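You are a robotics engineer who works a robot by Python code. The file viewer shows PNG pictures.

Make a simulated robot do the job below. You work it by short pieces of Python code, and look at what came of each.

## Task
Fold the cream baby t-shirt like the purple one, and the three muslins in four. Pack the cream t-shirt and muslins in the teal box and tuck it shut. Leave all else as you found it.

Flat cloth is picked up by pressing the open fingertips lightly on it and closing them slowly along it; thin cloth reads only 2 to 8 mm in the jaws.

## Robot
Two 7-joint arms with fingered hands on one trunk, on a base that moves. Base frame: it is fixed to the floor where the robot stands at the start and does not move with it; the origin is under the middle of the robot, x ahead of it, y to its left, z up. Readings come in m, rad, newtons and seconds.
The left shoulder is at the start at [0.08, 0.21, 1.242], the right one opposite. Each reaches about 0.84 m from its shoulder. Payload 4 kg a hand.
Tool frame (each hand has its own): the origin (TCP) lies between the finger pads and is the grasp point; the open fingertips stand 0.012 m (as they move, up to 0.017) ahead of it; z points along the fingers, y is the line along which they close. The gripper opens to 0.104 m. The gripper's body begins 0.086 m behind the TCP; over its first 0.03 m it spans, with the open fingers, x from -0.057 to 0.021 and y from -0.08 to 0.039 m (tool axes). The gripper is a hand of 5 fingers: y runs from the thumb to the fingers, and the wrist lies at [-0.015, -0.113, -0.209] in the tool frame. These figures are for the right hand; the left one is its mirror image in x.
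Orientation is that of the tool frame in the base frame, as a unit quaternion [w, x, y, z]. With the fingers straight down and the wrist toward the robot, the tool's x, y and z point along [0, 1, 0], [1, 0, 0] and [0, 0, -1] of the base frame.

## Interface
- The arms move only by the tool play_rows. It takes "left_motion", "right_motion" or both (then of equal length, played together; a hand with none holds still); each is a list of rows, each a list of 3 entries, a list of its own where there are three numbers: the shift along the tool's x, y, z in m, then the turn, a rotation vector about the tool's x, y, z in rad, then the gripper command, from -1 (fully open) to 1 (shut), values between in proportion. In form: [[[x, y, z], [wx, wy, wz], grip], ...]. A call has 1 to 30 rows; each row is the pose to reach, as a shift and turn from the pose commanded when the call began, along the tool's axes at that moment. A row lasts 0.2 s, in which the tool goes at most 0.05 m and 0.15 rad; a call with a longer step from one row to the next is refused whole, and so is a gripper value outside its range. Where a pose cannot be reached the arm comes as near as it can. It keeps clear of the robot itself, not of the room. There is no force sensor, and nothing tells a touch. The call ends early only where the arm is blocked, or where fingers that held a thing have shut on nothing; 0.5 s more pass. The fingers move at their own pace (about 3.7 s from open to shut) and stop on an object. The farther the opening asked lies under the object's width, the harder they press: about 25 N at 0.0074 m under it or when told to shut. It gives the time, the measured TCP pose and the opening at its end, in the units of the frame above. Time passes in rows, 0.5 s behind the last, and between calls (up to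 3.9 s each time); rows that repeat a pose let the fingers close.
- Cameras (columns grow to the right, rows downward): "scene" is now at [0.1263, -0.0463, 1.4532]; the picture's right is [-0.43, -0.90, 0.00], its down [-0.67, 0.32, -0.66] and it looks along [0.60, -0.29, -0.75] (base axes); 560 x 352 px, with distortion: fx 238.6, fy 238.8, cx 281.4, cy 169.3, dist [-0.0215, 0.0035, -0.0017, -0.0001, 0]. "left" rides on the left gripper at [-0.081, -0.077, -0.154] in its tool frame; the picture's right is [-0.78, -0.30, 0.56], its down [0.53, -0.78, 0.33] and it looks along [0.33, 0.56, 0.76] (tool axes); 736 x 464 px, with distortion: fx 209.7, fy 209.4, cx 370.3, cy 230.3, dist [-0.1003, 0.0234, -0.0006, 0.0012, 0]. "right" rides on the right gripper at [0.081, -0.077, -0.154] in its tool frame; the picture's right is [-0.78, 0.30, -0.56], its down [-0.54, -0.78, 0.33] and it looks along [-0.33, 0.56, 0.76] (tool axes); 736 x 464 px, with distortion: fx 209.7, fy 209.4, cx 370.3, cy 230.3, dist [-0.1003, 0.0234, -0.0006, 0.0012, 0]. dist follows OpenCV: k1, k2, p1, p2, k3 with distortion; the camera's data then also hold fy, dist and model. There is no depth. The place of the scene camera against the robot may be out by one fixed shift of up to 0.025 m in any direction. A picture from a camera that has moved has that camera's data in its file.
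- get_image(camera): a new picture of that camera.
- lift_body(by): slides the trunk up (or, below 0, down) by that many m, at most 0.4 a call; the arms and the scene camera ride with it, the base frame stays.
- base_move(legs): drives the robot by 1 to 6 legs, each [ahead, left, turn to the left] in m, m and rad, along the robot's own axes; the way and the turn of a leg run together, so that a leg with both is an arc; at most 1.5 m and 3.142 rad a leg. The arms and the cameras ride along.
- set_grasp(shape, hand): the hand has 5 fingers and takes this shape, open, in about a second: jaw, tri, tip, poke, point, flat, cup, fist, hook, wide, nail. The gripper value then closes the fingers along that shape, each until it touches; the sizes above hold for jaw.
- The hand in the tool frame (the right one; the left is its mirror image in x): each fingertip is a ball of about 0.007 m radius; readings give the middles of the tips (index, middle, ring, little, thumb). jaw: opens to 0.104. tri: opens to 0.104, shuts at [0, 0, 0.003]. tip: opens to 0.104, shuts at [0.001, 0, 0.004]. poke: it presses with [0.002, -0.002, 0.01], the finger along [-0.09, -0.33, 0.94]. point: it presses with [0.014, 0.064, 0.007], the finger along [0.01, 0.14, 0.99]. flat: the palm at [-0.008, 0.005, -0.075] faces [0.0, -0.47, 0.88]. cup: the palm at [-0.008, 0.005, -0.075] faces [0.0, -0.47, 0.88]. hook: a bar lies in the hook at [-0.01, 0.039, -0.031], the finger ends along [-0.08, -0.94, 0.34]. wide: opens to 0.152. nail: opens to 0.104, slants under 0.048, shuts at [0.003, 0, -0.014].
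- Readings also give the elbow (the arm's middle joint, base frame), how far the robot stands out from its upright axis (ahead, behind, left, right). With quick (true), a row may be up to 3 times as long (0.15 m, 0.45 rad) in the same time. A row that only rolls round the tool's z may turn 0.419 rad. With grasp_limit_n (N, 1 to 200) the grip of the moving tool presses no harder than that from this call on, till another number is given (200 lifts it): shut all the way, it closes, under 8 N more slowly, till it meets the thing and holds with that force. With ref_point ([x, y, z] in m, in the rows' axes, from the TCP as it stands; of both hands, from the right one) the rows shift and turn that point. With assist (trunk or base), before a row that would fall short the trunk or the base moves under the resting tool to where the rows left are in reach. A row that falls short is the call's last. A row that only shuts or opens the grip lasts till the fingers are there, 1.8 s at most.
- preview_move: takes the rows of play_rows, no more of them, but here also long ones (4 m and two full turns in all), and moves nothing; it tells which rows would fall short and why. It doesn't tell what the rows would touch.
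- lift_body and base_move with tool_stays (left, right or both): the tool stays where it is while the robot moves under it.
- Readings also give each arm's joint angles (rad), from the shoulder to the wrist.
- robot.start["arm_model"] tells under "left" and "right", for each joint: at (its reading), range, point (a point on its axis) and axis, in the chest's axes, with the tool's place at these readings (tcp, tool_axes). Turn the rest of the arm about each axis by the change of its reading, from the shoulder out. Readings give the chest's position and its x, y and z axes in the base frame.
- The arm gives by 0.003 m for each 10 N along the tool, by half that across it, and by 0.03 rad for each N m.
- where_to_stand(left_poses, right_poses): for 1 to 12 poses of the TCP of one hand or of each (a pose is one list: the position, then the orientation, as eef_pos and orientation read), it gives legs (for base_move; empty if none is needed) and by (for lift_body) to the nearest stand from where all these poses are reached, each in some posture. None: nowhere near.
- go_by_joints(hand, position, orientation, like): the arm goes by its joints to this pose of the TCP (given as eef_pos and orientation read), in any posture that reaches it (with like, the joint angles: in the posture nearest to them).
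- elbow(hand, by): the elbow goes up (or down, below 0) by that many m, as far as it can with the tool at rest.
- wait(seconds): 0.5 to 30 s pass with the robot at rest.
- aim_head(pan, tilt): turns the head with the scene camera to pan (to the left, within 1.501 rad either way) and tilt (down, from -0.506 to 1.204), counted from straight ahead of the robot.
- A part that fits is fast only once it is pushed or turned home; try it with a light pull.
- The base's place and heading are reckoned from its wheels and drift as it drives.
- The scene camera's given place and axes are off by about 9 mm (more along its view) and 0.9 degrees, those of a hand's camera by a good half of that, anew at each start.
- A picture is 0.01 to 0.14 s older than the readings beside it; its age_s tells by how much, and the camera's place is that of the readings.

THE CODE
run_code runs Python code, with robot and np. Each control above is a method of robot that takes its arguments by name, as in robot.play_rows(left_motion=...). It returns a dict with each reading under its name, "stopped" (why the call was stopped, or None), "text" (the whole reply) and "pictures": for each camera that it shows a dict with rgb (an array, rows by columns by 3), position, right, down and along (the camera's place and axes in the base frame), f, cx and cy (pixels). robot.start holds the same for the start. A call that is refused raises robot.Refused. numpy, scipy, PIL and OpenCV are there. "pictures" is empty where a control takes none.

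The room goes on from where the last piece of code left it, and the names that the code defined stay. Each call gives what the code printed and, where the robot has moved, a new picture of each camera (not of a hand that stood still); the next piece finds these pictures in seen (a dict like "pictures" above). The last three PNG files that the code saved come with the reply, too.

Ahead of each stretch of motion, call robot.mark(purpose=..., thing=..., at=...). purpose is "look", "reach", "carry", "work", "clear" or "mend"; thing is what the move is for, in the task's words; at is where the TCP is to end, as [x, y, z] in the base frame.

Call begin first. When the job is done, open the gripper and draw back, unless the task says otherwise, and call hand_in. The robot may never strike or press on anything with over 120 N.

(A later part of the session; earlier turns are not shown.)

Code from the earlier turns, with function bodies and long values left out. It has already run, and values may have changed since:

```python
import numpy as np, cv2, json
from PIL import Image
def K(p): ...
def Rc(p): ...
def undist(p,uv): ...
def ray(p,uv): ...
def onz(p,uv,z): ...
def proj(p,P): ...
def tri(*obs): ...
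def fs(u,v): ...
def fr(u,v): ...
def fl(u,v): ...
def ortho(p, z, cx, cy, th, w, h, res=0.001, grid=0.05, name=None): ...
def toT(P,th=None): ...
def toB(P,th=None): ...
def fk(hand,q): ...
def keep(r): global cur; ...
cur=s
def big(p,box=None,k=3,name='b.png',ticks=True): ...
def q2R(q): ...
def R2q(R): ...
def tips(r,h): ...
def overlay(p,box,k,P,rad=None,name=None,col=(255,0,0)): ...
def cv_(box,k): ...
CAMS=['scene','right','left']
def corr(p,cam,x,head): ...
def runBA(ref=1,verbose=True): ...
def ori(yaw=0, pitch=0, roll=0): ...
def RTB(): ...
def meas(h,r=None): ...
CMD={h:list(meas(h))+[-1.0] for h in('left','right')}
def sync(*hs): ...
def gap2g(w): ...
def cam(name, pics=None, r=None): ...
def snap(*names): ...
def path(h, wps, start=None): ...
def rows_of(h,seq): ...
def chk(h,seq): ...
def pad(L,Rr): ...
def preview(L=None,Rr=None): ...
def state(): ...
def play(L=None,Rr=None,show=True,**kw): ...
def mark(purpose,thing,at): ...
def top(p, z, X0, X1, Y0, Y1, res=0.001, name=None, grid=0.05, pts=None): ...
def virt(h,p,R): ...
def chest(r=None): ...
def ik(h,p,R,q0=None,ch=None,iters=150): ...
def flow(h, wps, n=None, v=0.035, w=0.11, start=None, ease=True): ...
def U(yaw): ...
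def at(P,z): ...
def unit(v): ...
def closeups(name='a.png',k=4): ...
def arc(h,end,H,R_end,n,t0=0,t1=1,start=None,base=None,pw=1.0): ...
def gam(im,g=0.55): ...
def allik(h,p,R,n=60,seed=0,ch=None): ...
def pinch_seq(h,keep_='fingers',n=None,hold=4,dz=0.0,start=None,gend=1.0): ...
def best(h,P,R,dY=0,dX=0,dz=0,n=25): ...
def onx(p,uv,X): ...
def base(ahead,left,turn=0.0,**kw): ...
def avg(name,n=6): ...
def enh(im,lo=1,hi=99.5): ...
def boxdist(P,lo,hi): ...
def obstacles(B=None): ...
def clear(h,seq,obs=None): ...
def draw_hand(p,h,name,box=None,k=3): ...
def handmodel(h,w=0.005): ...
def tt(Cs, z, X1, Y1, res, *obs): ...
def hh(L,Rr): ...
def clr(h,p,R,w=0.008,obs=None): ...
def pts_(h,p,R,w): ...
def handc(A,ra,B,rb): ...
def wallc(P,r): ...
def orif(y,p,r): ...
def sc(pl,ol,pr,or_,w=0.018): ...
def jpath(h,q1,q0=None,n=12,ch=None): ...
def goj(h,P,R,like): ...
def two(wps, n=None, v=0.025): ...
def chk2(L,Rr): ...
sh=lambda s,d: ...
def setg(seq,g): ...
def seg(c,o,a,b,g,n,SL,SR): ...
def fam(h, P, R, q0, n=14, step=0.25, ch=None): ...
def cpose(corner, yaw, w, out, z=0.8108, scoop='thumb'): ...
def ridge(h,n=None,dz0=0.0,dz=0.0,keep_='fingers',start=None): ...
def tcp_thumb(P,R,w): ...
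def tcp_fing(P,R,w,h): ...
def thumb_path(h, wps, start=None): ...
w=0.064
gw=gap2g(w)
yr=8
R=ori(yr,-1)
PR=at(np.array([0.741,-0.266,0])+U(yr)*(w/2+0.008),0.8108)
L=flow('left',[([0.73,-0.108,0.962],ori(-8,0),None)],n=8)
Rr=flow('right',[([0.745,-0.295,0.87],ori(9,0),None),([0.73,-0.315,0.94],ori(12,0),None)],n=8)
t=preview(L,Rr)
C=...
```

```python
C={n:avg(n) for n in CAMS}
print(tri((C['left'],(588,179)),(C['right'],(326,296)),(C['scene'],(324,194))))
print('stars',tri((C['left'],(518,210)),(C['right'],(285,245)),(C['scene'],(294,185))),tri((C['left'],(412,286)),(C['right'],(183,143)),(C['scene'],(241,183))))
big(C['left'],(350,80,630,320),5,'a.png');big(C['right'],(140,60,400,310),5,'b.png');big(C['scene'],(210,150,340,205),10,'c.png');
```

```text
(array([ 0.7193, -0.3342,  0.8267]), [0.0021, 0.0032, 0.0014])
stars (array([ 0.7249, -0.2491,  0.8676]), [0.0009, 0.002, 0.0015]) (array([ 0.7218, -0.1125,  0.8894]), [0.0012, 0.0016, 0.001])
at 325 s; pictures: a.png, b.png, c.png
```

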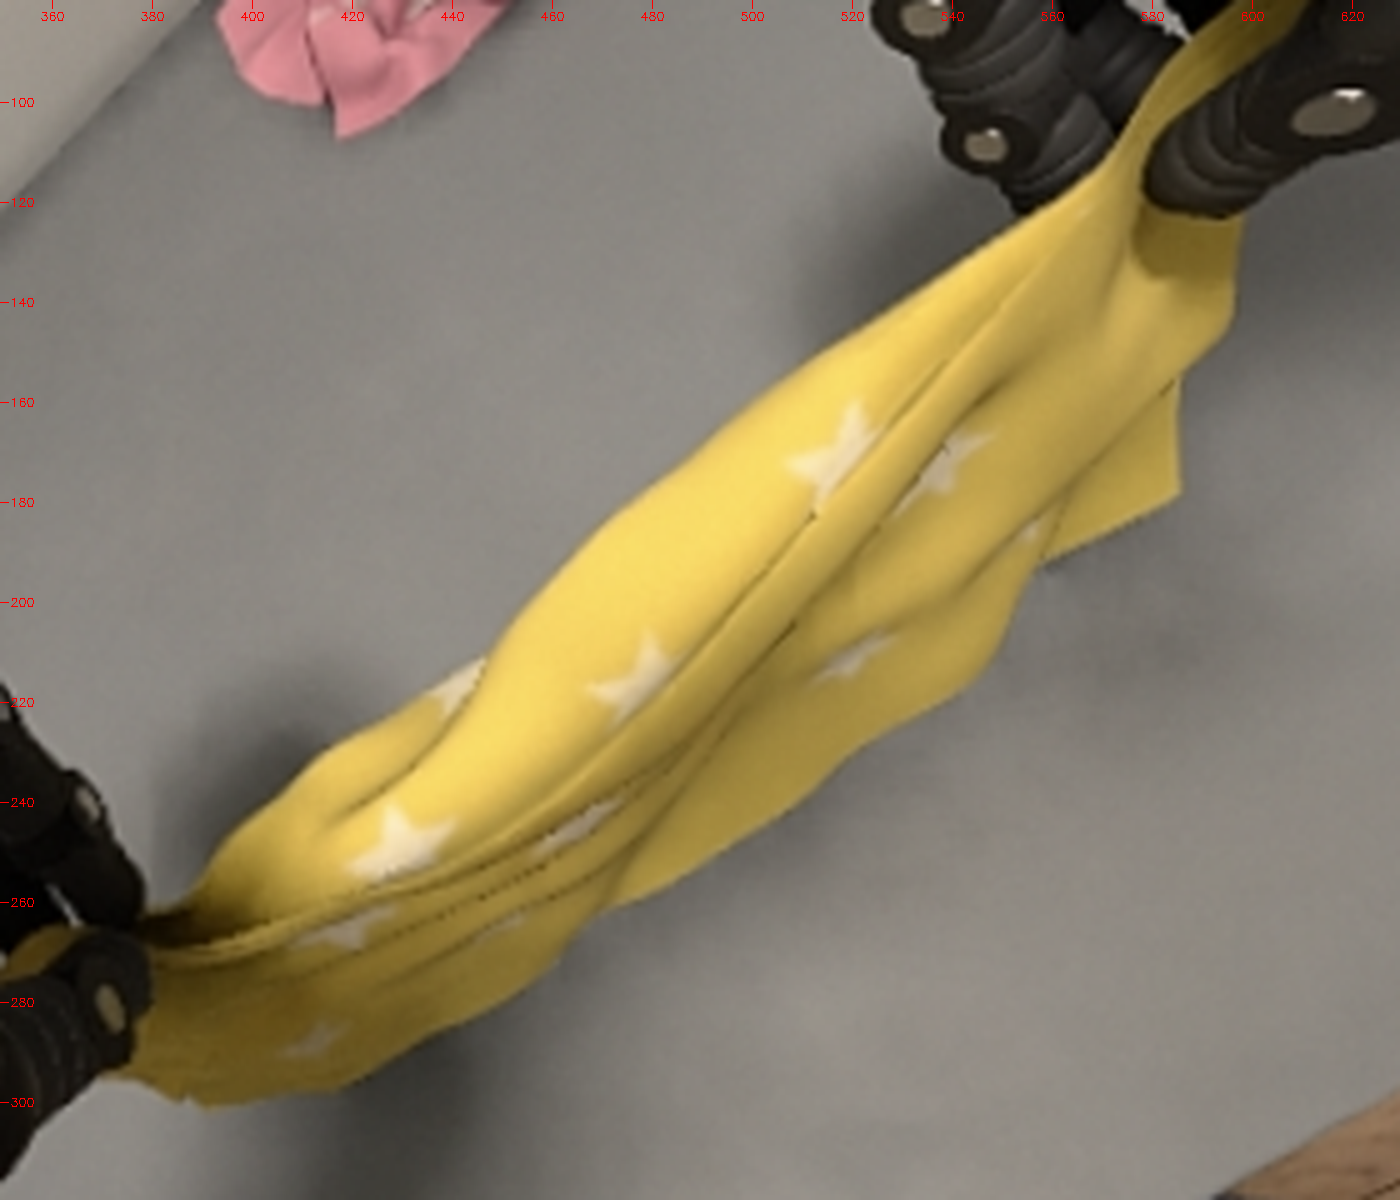

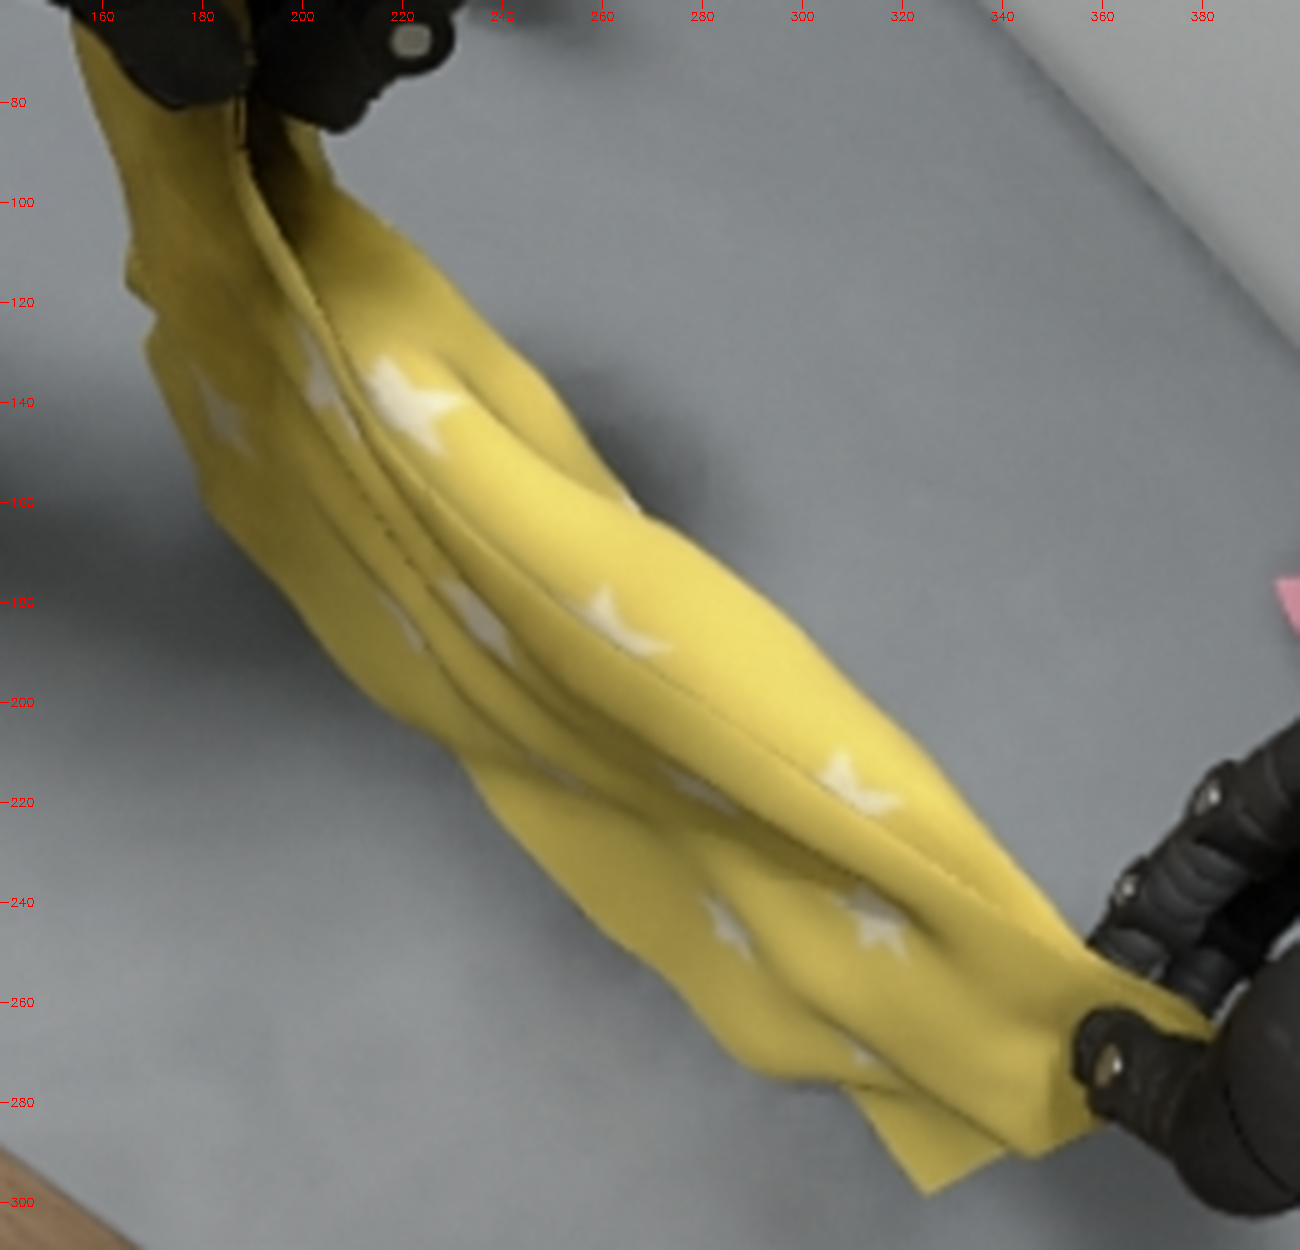

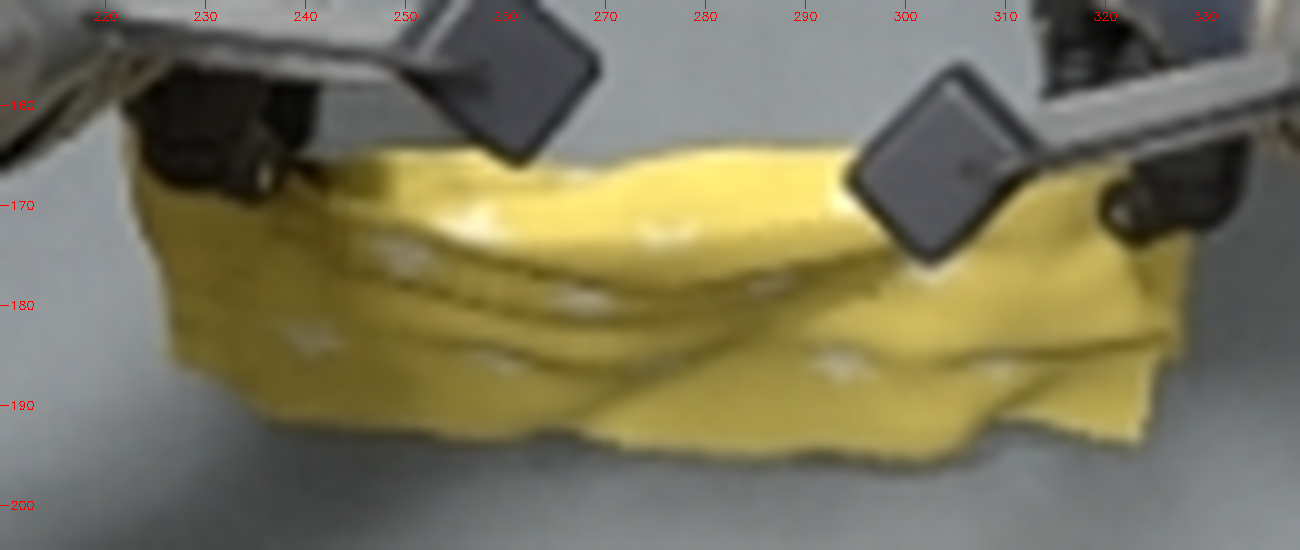

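```python
import linecache,inspect
print(state() if 'state' in globals() else None)
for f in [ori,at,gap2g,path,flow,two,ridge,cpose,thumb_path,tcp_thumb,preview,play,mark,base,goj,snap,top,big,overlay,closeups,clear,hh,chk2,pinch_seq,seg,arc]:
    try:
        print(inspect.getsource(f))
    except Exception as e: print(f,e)
```

```text
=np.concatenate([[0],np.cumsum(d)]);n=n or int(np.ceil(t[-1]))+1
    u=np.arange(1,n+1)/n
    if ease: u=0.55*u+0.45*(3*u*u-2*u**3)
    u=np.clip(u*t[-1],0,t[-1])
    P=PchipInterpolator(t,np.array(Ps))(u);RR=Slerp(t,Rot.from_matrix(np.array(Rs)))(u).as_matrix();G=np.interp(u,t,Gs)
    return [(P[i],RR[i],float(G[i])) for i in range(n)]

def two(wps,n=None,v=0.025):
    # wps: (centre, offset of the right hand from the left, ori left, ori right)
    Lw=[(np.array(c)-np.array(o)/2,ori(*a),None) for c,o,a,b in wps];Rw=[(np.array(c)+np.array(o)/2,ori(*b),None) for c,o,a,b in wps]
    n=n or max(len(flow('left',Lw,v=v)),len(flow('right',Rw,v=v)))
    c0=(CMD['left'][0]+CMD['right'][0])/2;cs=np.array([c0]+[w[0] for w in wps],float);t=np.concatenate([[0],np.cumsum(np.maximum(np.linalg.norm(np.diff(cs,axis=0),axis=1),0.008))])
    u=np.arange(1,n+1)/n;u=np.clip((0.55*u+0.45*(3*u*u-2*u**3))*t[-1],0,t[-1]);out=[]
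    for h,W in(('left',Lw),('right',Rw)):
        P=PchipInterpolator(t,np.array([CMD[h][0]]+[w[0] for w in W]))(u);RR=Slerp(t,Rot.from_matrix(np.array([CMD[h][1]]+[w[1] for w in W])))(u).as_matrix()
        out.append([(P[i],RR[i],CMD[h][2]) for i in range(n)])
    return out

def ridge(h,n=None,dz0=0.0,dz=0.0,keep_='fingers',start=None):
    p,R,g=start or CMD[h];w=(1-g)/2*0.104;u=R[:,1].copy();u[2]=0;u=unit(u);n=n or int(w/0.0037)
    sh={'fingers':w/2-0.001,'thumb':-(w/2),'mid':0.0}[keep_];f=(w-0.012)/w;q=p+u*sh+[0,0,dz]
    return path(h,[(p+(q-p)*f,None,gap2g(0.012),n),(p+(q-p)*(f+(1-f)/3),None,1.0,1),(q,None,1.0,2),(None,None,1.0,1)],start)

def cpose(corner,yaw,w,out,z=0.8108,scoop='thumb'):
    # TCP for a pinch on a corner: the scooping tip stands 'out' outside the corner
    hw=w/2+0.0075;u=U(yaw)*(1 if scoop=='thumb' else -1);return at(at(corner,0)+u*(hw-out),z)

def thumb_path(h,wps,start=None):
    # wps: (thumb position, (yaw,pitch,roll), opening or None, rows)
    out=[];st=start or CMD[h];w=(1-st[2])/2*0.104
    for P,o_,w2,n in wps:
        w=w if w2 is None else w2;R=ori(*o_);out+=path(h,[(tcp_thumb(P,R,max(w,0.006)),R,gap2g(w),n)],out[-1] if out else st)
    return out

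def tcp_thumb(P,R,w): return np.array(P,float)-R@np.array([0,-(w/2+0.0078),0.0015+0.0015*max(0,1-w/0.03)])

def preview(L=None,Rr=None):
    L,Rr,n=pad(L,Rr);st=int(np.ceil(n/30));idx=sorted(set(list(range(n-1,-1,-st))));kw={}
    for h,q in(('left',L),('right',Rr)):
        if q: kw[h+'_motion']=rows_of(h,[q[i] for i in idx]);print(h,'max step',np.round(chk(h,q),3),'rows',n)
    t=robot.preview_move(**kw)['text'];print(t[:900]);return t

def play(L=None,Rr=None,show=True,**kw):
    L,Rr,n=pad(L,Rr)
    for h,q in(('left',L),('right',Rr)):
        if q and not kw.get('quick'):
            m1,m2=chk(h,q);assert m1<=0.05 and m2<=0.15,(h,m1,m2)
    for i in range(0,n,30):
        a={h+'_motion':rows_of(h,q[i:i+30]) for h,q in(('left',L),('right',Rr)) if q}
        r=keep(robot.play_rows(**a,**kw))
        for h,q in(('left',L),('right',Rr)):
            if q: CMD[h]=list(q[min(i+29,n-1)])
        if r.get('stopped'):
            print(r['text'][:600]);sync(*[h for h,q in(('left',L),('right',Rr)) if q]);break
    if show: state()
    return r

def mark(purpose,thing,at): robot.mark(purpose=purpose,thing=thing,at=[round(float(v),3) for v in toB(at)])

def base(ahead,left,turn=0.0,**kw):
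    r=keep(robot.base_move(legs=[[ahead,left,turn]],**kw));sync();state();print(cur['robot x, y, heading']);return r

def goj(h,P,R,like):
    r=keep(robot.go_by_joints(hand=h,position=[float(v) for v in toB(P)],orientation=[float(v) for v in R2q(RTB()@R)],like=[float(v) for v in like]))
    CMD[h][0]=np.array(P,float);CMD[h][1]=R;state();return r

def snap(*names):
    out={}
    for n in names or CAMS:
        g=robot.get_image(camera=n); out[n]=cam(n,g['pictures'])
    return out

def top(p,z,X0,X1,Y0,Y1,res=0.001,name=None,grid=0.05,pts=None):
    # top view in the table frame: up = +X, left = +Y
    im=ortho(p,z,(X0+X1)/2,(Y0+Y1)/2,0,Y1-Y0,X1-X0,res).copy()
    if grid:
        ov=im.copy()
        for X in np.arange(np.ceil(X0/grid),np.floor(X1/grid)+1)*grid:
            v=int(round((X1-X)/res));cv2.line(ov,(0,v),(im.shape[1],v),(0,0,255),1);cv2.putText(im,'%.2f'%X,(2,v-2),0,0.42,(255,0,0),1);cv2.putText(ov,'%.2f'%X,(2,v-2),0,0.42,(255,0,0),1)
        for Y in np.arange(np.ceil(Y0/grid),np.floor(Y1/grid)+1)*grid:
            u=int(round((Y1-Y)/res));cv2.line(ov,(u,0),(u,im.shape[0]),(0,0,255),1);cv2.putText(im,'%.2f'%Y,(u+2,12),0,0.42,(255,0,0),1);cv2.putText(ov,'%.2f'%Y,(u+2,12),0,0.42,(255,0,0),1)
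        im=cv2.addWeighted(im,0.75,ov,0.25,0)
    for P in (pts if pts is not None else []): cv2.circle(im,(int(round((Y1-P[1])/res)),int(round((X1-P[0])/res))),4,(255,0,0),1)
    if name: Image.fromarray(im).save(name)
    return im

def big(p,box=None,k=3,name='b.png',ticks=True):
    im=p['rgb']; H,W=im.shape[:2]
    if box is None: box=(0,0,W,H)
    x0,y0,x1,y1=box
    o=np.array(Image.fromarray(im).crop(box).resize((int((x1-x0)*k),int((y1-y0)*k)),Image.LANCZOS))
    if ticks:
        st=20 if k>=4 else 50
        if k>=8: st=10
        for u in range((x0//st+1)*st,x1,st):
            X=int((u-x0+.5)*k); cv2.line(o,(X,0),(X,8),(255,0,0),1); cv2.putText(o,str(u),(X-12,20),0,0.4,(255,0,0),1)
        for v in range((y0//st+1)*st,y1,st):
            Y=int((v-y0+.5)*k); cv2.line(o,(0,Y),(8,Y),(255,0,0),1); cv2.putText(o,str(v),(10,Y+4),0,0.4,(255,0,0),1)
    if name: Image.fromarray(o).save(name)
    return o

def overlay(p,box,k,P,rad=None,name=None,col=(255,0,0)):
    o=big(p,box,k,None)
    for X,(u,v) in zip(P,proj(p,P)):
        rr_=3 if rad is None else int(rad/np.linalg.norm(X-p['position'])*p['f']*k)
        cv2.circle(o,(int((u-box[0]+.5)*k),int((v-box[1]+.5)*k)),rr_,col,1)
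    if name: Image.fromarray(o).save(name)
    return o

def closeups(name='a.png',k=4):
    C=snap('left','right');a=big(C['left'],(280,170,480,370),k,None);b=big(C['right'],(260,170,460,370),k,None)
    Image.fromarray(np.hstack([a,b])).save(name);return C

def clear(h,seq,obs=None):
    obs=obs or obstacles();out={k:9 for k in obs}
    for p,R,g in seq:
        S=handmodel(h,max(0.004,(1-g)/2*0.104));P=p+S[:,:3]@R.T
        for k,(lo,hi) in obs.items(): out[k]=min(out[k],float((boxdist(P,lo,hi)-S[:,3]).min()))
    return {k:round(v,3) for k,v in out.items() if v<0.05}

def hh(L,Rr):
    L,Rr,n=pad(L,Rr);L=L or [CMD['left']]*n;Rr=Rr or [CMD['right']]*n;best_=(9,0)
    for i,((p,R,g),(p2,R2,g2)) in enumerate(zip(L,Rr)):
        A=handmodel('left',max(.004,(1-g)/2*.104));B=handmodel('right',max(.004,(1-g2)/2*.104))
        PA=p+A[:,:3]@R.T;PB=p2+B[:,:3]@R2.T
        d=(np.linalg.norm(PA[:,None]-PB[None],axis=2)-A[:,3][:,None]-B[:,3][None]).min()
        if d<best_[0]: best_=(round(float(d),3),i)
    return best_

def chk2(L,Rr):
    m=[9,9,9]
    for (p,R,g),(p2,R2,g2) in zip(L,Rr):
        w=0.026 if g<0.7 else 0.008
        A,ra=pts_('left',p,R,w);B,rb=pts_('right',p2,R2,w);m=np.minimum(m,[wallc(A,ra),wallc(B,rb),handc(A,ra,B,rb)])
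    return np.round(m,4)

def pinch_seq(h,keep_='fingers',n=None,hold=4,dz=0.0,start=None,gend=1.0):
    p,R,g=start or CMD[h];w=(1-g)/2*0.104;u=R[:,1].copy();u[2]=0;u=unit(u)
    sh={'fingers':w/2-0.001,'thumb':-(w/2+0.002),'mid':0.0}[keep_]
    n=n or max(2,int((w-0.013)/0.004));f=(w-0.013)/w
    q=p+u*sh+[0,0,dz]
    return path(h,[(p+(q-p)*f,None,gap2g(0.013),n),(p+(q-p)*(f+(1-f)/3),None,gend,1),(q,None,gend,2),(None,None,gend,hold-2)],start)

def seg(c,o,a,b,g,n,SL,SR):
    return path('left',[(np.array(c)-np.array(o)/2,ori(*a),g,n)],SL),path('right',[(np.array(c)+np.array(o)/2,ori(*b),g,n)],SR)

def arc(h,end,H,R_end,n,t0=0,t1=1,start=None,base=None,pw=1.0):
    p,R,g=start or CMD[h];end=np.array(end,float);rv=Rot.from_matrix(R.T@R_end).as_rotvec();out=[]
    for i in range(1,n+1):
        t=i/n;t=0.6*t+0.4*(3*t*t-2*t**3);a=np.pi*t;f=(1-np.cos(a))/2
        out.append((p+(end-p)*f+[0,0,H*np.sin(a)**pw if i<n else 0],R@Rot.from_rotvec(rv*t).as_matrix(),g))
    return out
at 325 s; pictures: none, as the robot has not moved
```

```python
C=snap();big(C['scene'],None,2.5,'a.png');Image.fromarray(np.hstack([C['left']['rgb'],C['right']['rgb']])).save('b.png')
```

```text
at 325 s; pictures: a.png, b.png
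```

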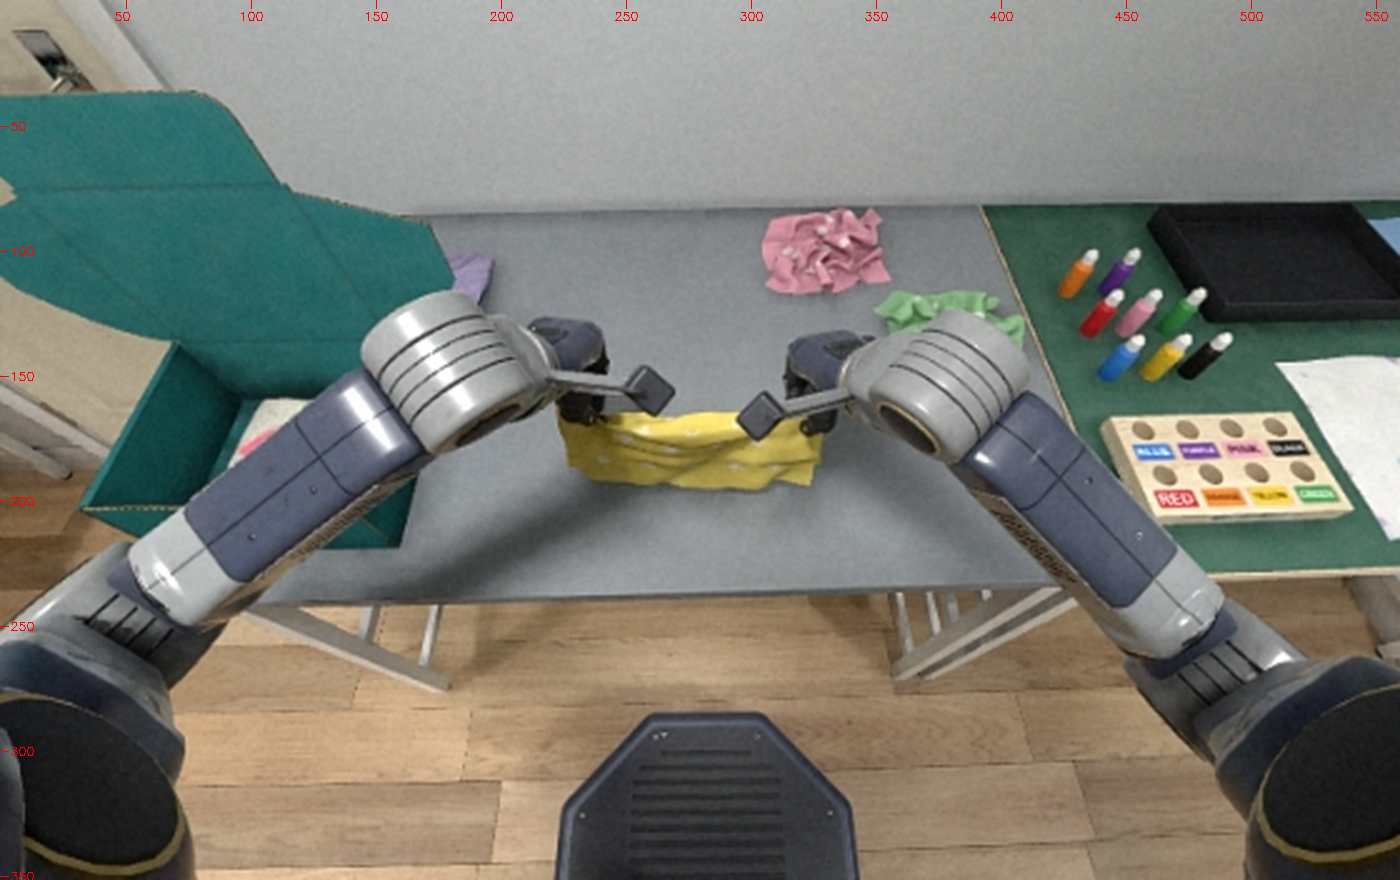

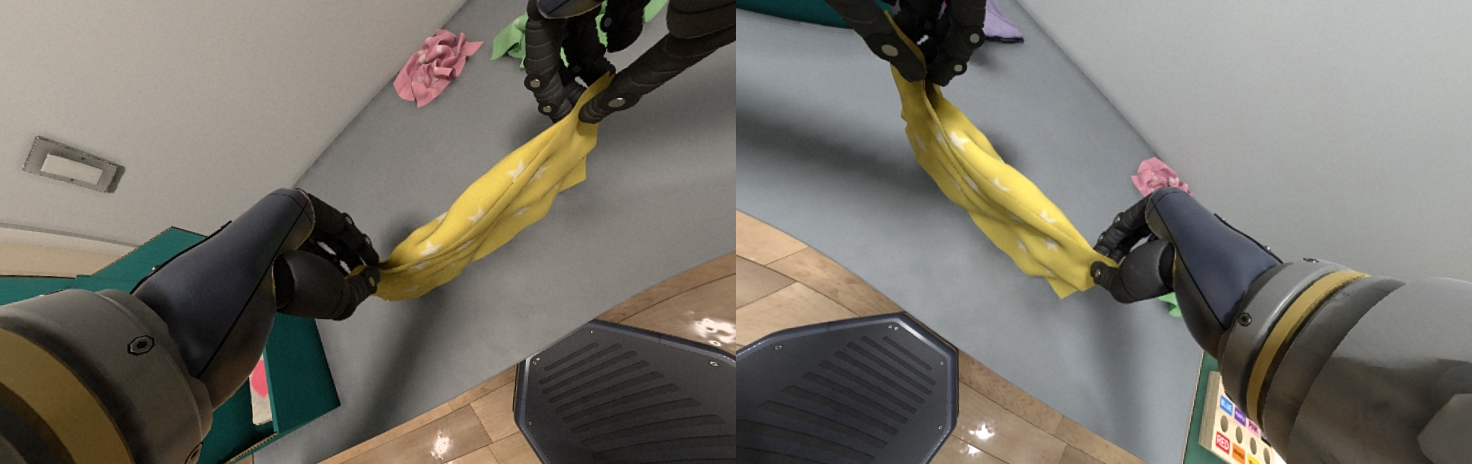

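```python
S=avg('scene');Lc=avg('left',3);Rc=avg('right',3)
big(S,(210,150,345,210),10,'a.png')
a=big(Lc,(340,50,630,330),3,None);b=big(Rc,(130,30,420,310),3,None);Image.fromarray(np.hstack([a,b])).save('b.png')
state()
```

```text
left T [ 0.7305 -0.1077  0.9618] err mm [ 0.5  0.3 -0.2] rot [-0.001  0.002 -0.002] gap 0.0109 q [0.86, 0.808, -1.496, 2.143, 0.391, -1.599, 0.85] elb [0.51 0.17 1.03]
right T [ 0.7304 -0.3154  0.9401] err mm [ 0.4 -0.4  0.1] rot [-0.003  0.    -0.006] gap 0.0087 q [0.864, 0.607, -1.454, 2.098, 0.288, -1.543, 0.62] elb [ 0.48 -0.57  1.  ]
t 323.7 chest [ 0.3071 -0.2156  1.2428]
at 325 s; pictures: a.png, b.png
```

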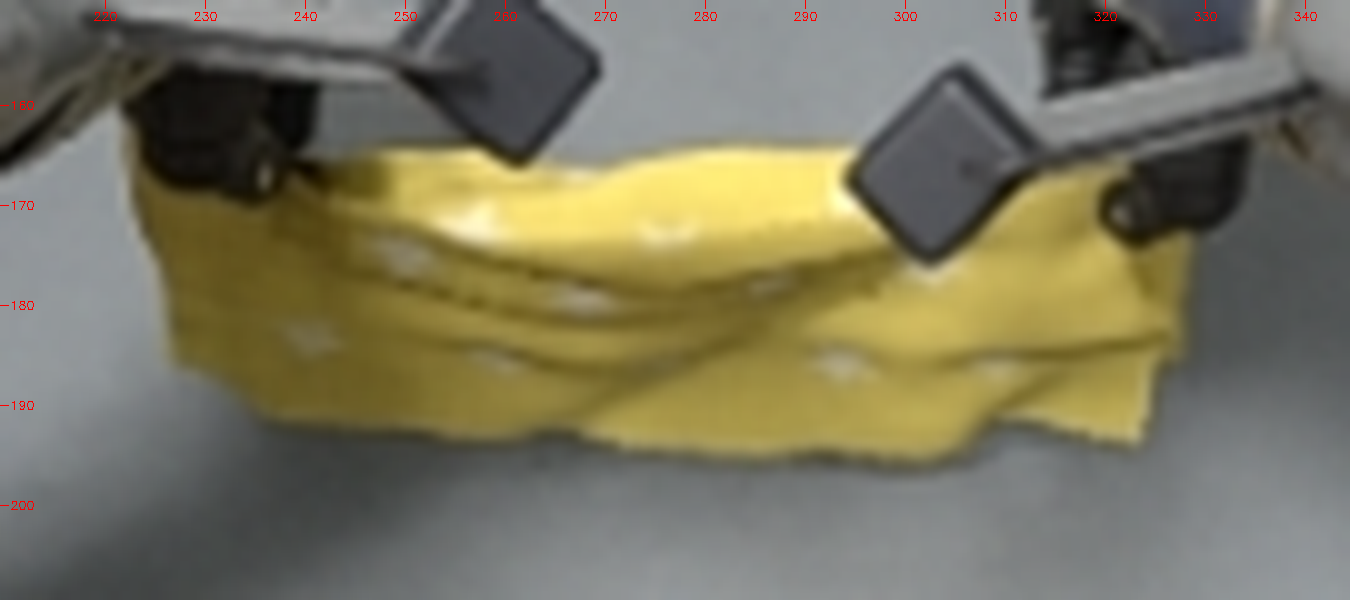

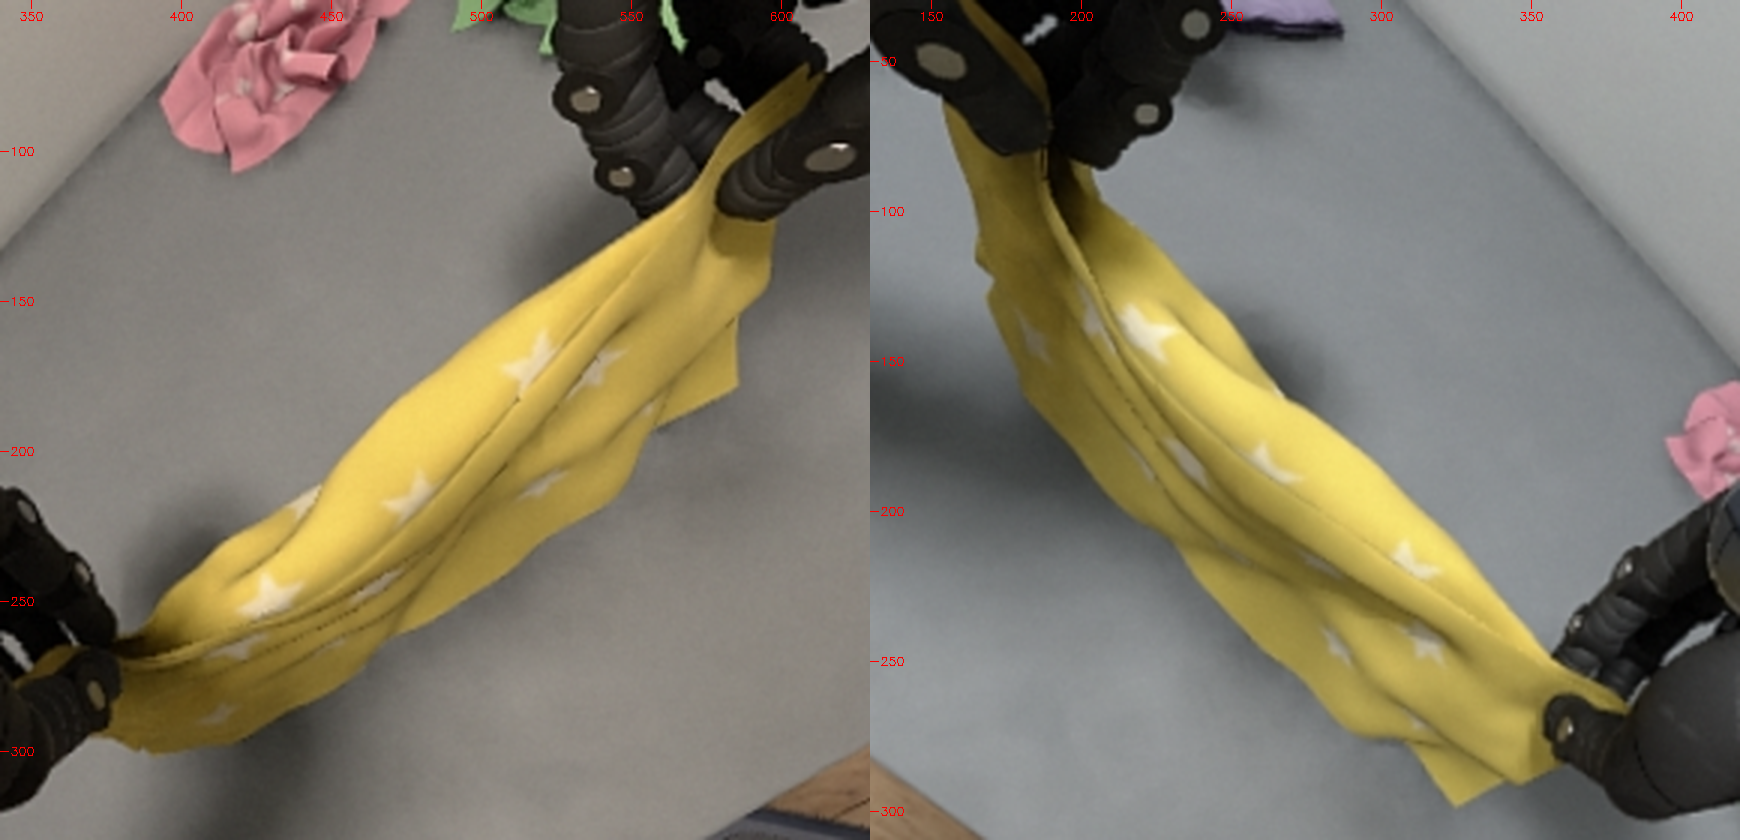

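```python
Yc=-0.2115
wps=[((0.81,Yc,0.962),(0,-0.213,-0.02),(-8,6),(10,6)),
((0.875,Yc,0.957),(0,-0.216,-0.018),(-8,12),(10,12)),
((0.885,Yc,0.925),(0,-0.216,-0.015),(-8,16),(10,16)),
((0.85,Yc,0.895),(0,-0.216,-0.012),(-8,20),(10,20)),
((0.79,Yc,0.865),(0,-0.216,-0.007),(-8,24),(10,24)),
((0.725,Yc,0.828),(0,-0.216,0),(-8,25),(10,25))]
L,Rr=two(wps,v=0.02)
t=preview(L,Rr);print(hh(L,Rr),clear('left',L),len(L))
```

```text
left max step [0.025 0.044] rows 20
right max step [0.024 0.044] rows 20
every row is in reach
left fingertips at the last pose, as now bent (base frame): [[0.638, -0.383, 0.83], [0.647, -0.368, 0.83], [0.652, -0.353, 0.832], [0.657, -0.337, 0.844], [0.627, -0.372, 0.826]]
right fingertips at the last pose, as now bent (base frame): [[0.561, -0.568, 0.829], [0.558, -0.584, 0.83], [0.55, -0.599, 0.831], [0.543, -0.614, 0.843], [0.545, -0.569, 0.825]]
(0.032, 0) {} 20
at 325 s; pictures: scene
```

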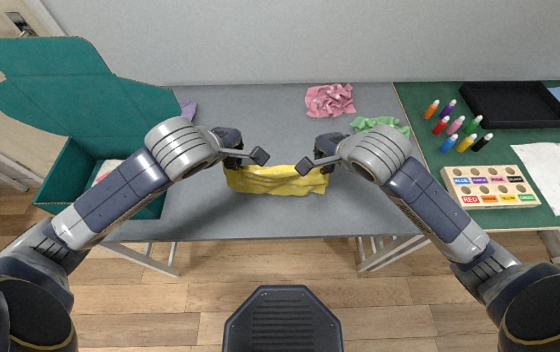

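```python
mark('work','yellow muslin: lay the first fold',(0.725,Yc,0.828))
r=play(L,Rr,grasp_limit_n=8)
S=avg('scene',4);top(S,0.804,0.62,0.98,-0.45,0.0,0.0005,name='a.png')
```

```text
left T [ 0.7251 -0.1038  0.8278] err mm [ 0.1 -0.3 -0.2] rot [0.004 0.    0.002] gap 0.0109 q [1.52, 0.672, -2.501, 1.901, -0.717, -0.853, 1.431] elb [0.39 0.19 1.02]
right T [ 0.7252 -0.3192  0.828 ] err mm [0.2 0.3 0. ] rot [-0.003 -0.001 -0.001] gap 0.0077 q [1.573, 0.616, -2.501, 1.888, -0.705, -0.78, 1.332] elb [ 0.37 -0.61  1.01]
t 329.3 chest [ 0.3061 -0.2156  1.2426]
Traceback (most recent call last):
  File "code140", line 3, in <module>
    S=avg('scene',4);top(S,0.804,0.62,0.98,-0.45,0.0,0.0005,name='a.png')
  File "code52", line 3, in avg
    ps=[robot.get_image(camera=name)['pictures'] for _ in range(n)];q=cam(name,ps[0]);q['rgb']=np.mean([p[name]['rgb'] for p in ps],0).round().astype(np.uint8);return q
                                                                      ~~~^^^^^^^^^^^^
  File "code9", line 16, in cam
    p=(pics or seen)[name]; q=corr(p,name,XC,(r or cur)['robot x, y, heading'][2])
                              ~~~~^^^^^^^^^^^^^^^^^^^^^^^^^^^^^^^^^^^^^^^^^^^^^^^^
  File "code8", line 40, in corr
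    i=CAMS.index(cam);d=x[6*i:6*i+6];R=Rc(p);q=dict(p)
                                       ~~^^^
TypeError: 'dict' object is not callable
at 329 s; pictures: scene, right, left
```

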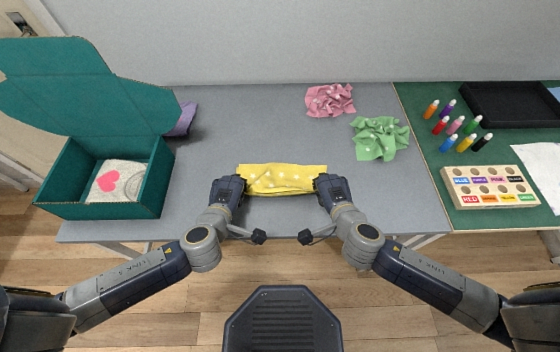

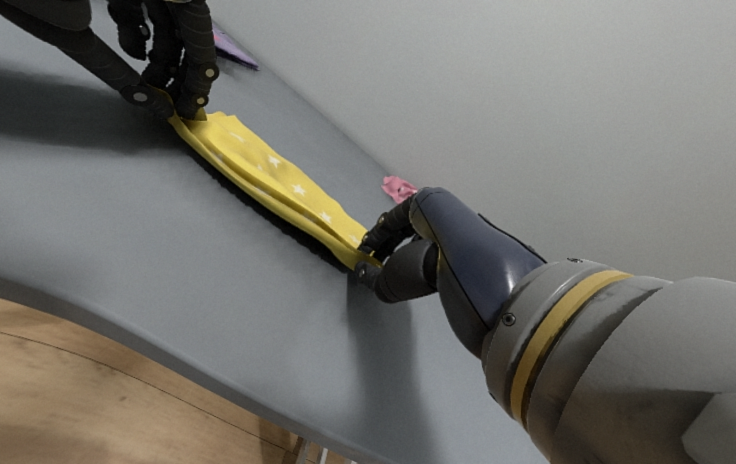

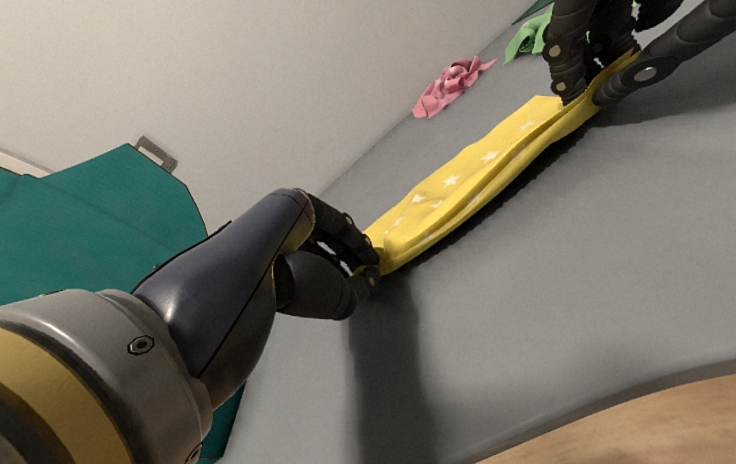

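```python
import re
defs={}
for k,v in linecache.cache.items():
    if k.startswith('code'):
        src=''.join(v[2])
        for m in re.finditer(r'^def (\w+)\(',src,re.M): defs[m.group(1)]=k
        for m in re.finditer(r'^(\w+)=lambda',src,re.M): defs[m.group(1)]=k
print(sorted(defs)); print([d for d in defs if not callable(globals().get(d))])
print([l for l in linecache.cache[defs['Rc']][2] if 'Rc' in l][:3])
```

```text
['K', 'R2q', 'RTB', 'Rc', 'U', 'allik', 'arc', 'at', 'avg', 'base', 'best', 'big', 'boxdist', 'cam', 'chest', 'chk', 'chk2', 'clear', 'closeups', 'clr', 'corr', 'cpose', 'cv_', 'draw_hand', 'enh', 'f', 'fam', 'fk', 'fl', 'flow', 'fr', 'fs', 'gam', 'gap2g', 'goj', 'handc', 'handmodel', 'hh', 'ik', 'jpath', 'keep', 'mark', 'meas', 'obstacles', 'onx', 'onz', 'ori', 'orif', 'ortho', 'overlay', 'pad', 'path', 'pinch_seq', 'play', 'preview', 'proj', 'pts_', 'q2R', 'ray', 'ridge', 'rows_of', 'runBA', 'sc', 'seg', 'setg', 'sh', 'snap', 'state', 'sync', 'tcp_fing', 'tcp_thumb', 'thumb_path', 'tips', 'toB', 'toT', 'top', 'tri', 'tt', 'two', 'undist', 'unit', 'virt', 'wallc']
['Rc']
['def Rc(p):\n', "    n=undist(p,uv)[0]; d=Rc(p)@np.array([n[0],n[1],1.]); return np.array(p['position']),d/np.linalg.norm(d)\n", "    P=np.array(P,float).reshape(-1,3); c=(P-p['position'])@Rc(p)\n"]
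at 329 s; pictures: none, as the robot has not moved
```

```python
import ast
def restore(name):
    src=''.join(linecache.cache[defs[name]][2]);tr=ast.parse(src)
    for nd in tr.body:
        if isinstance(nd,ast.FunctionDef) and nd.name==name: exec(ast.get_source_segment(src,nd),globals());print(ast.get_source_segment(src,nd))
restore('Rc')
S=avg('scene',4);top(S,0.806,0.62,0.98,-0.45,0.0,0.0005,name='a.png')
cL=avg('left',3);cR=avg('right',3)
a=big(cL,(340,50,630,330),3,None);b=big(cR,(130,30,420,310),3,None);Image.fromarray(np.hstack([a,b])).save('b.png')
```

```text
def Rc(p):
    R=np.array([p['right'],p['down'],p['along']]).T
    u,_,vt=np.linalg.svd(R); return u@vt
at 329 s; pictures: a.png, b.png
```

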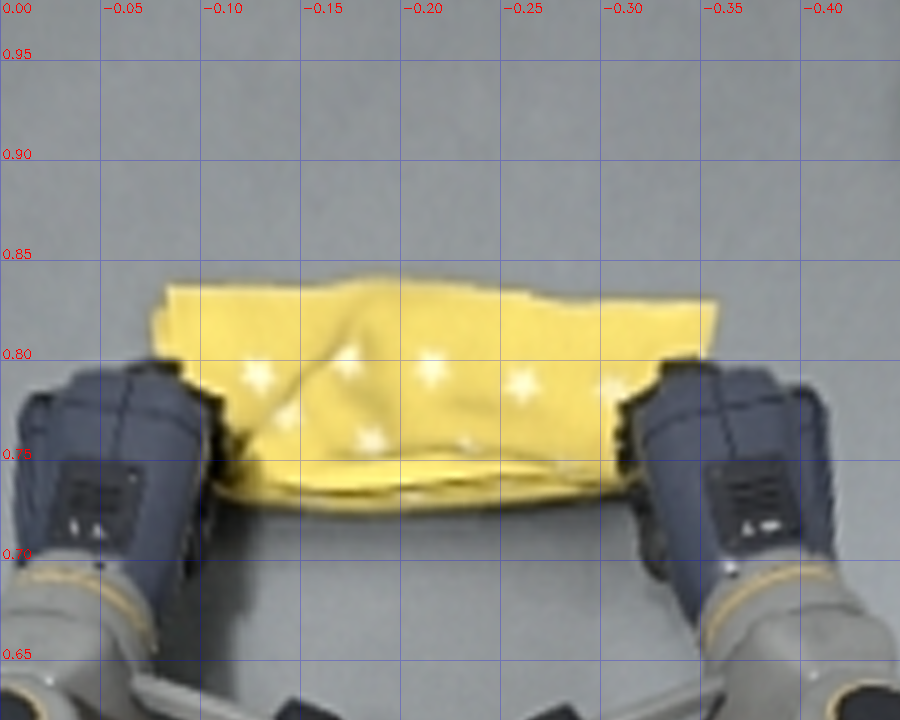

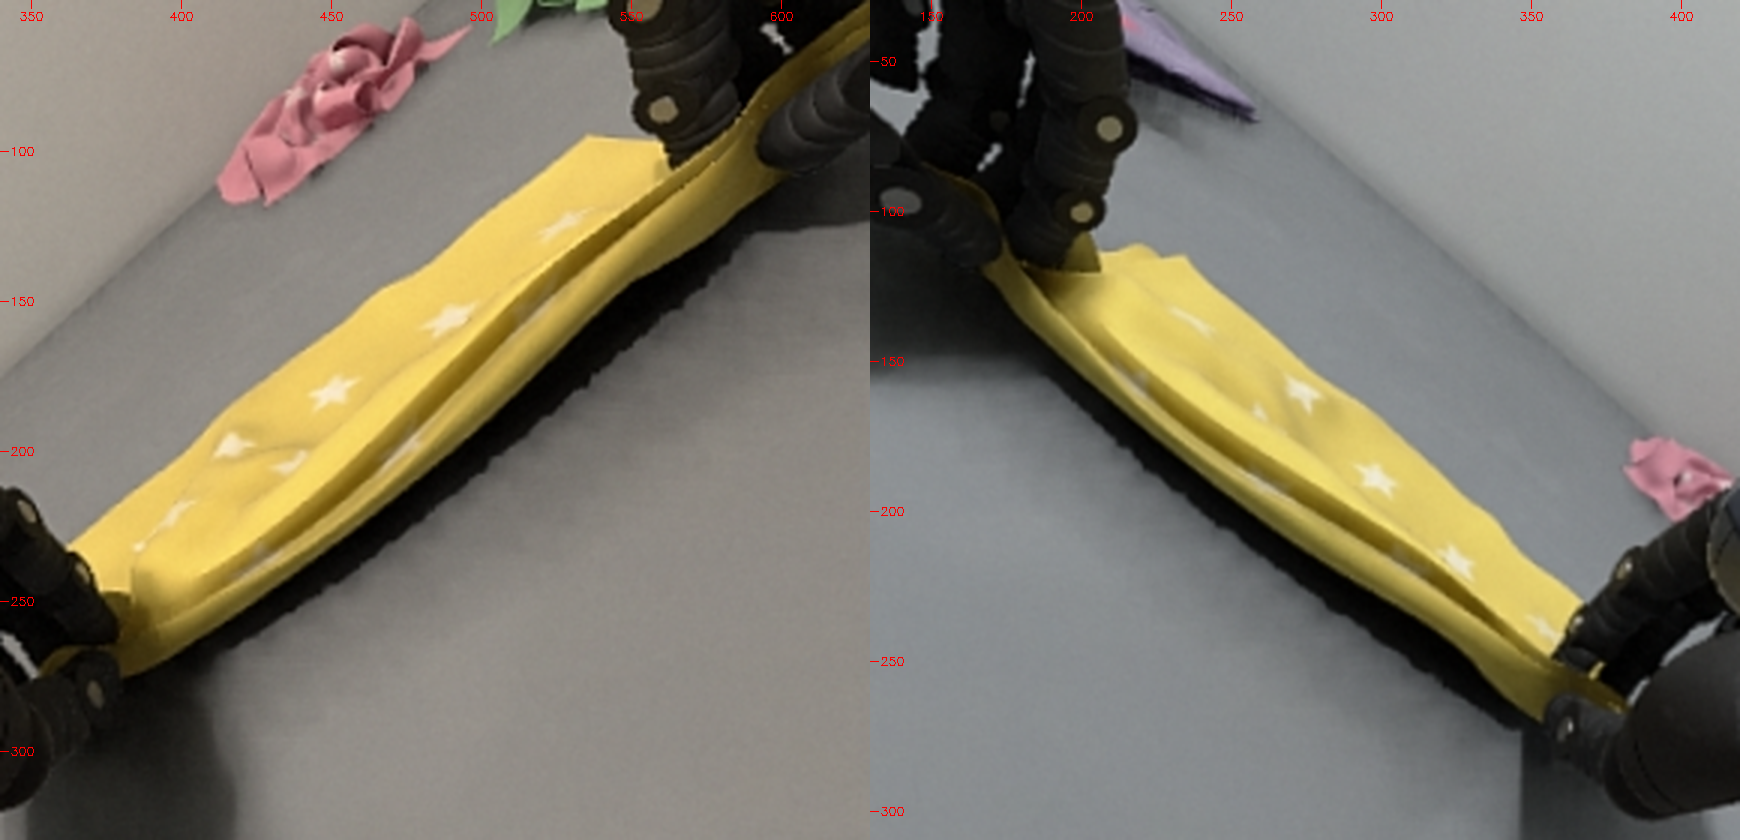

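```python
def rel(h,back=0.03,w=0.04):
    p,R,g=CMD[h];u=R[:,1].copy();u[2]=0;u=unit(u)
    a=path(h,[(p-u*0.004+[0,0,-0.002],None,gap2g(0.022),3),(p-u*0.012+[0,0,-0.002],None,gap2g(w),3)])
    return a+flow(h,[(p-u*(back+0.005)+[0,0,0.004],None,None),(p-u*(back+0.02)+[0,0,0.06],None,None)],n=7,start=a[-1])
L=rel('left');Rr=rel('right');t=preview(L,Rr)
if 'every row is in reach' in t:
    mark('clear','yellow muslin',L[-1][0]);r=play(L,Rr)
    S=avg('scene',4);top(S,0.806,0.62,0.98,-0.45,0.0,0.0005,name='a.png')
```

```text
left max step [0.015 0.   ] rows 13
right max step [0.015 0.   ] rows 13
left hand would fall short: row 8, 9, 10, 11, 12, 13 (row 8: joint 3 at its end (1 is at the shoulder); short by 0.012 m and 0.0 rad; another posture of the arm reaches the last pose; with assist the robot looks for a place from which the rows are in reach)
right hand would fall short: row 8, 9, 10, 11, 12 (row 8: joint 3 at its end (1 is at the shoulder); short by 0.005 m and 0.0 rad; another posture of the arm reaches the last pose; with assist the robot looks for a place from which the rows are in reach)
left fingertips at the last pose, as now bent (base frame): [[0.595, -0.357, 0.89], [0.604, -0.343, 0.89], [0.609, -0.327, 0.892], [0.614, -0.312, 0.904], [0.584, -0.346, 0.886]]
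right fingertips at the last pose, as now bent (base frame): [[0.513, -0.557, 0.889], [0.509, -0.574, 0.89], [0.501, -0.588, 0.891], [0.494, -0.603, 0.903], [0.497, -0.559, 0.885]]
at 329 s; pictures: scene
```

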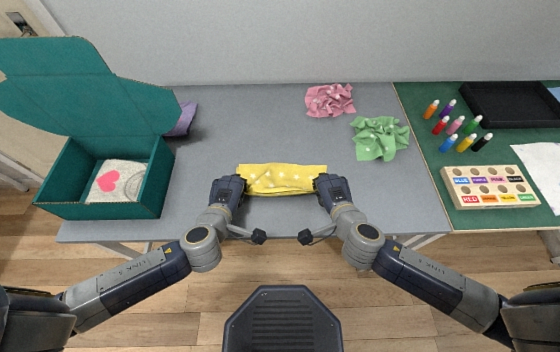

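```python
def rel(h,yaw,back=0.03,w=0.04,p1=16,p2=0,side=0.0):
    p,R,g=CMD[h];u=U(yaw)
    a=path(h,[(p-u*0.004+[0,0,-0.002],None,gap2g(0.022),3),(p-u*0.012+[0,0,-0.003],ori(yaw,22),gap2g(w),3)])
    return a+flow(h,[(p-u*(back+0.003)+[0,0,0.003],ori(yaw,p1),None),(p-u*(back+0.012)+[0,side,0.07],ori(yaw,p2),None)],n=7,start=a[-1])
L=rel('left',-8,side=0.02);Rr=rel('right',10,side=-0.02);t=preview(L,Rr)
if 'every row is in reach' in t:
    mark('clear','yellow muslin',L[-1][0]);r=play(L,Rr)
    S=avg('scene',4);top(S,0.806,0.62,0.98,-0.45,0.0,0.0005,name='a.png')
```

```text
left max step [0.018 0.067] rows 13
right max step [0.018 0.067] rows 13
every row is in reach
left fingertips at the last pose, as now bent (base frame): [[0.609, -0.343, 0.895], [0.618, -0.329, 0.895], [0.624, -0.313, 0.898], [0.634, -0.3, 0.91], [0.599, -0.331, 0.898]]
right fingertips at the last pose, as now bent (base frame): [[0.513, -0.577, 0.894], [0.509, -0.594, 0.895], [0.502, -0.609, 0.898], [0.5, -0.625, 0.91], [0.497, -0.579, 0.897]]
left T [ 0.6839 -0.0773  0.8982] err mm [0.5 0.4 0.2] rot [-0.001  0.002  0.001] gap 0.0394 q [1.26, 0.848, -2.009, 2.215, 0.232, -1.323, 0.956] elb [0.44 0.22 1.05]
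right T [ 0.684  -0.3469  0.8982] err mm [ 0.3 -0.1  0.2] rot [ 0.     0.003 -0.   ] gap 0.0397 q [1.239, 0.792, -1.976, 2.197, 0.239, -1.326, 0.874] elb [ 0.43 -0.64  1.04]
t 332.4 chest [ 0.3068 -0.2156  1.2427]
at 332 s; pictures: scene, right, left, a.png
```

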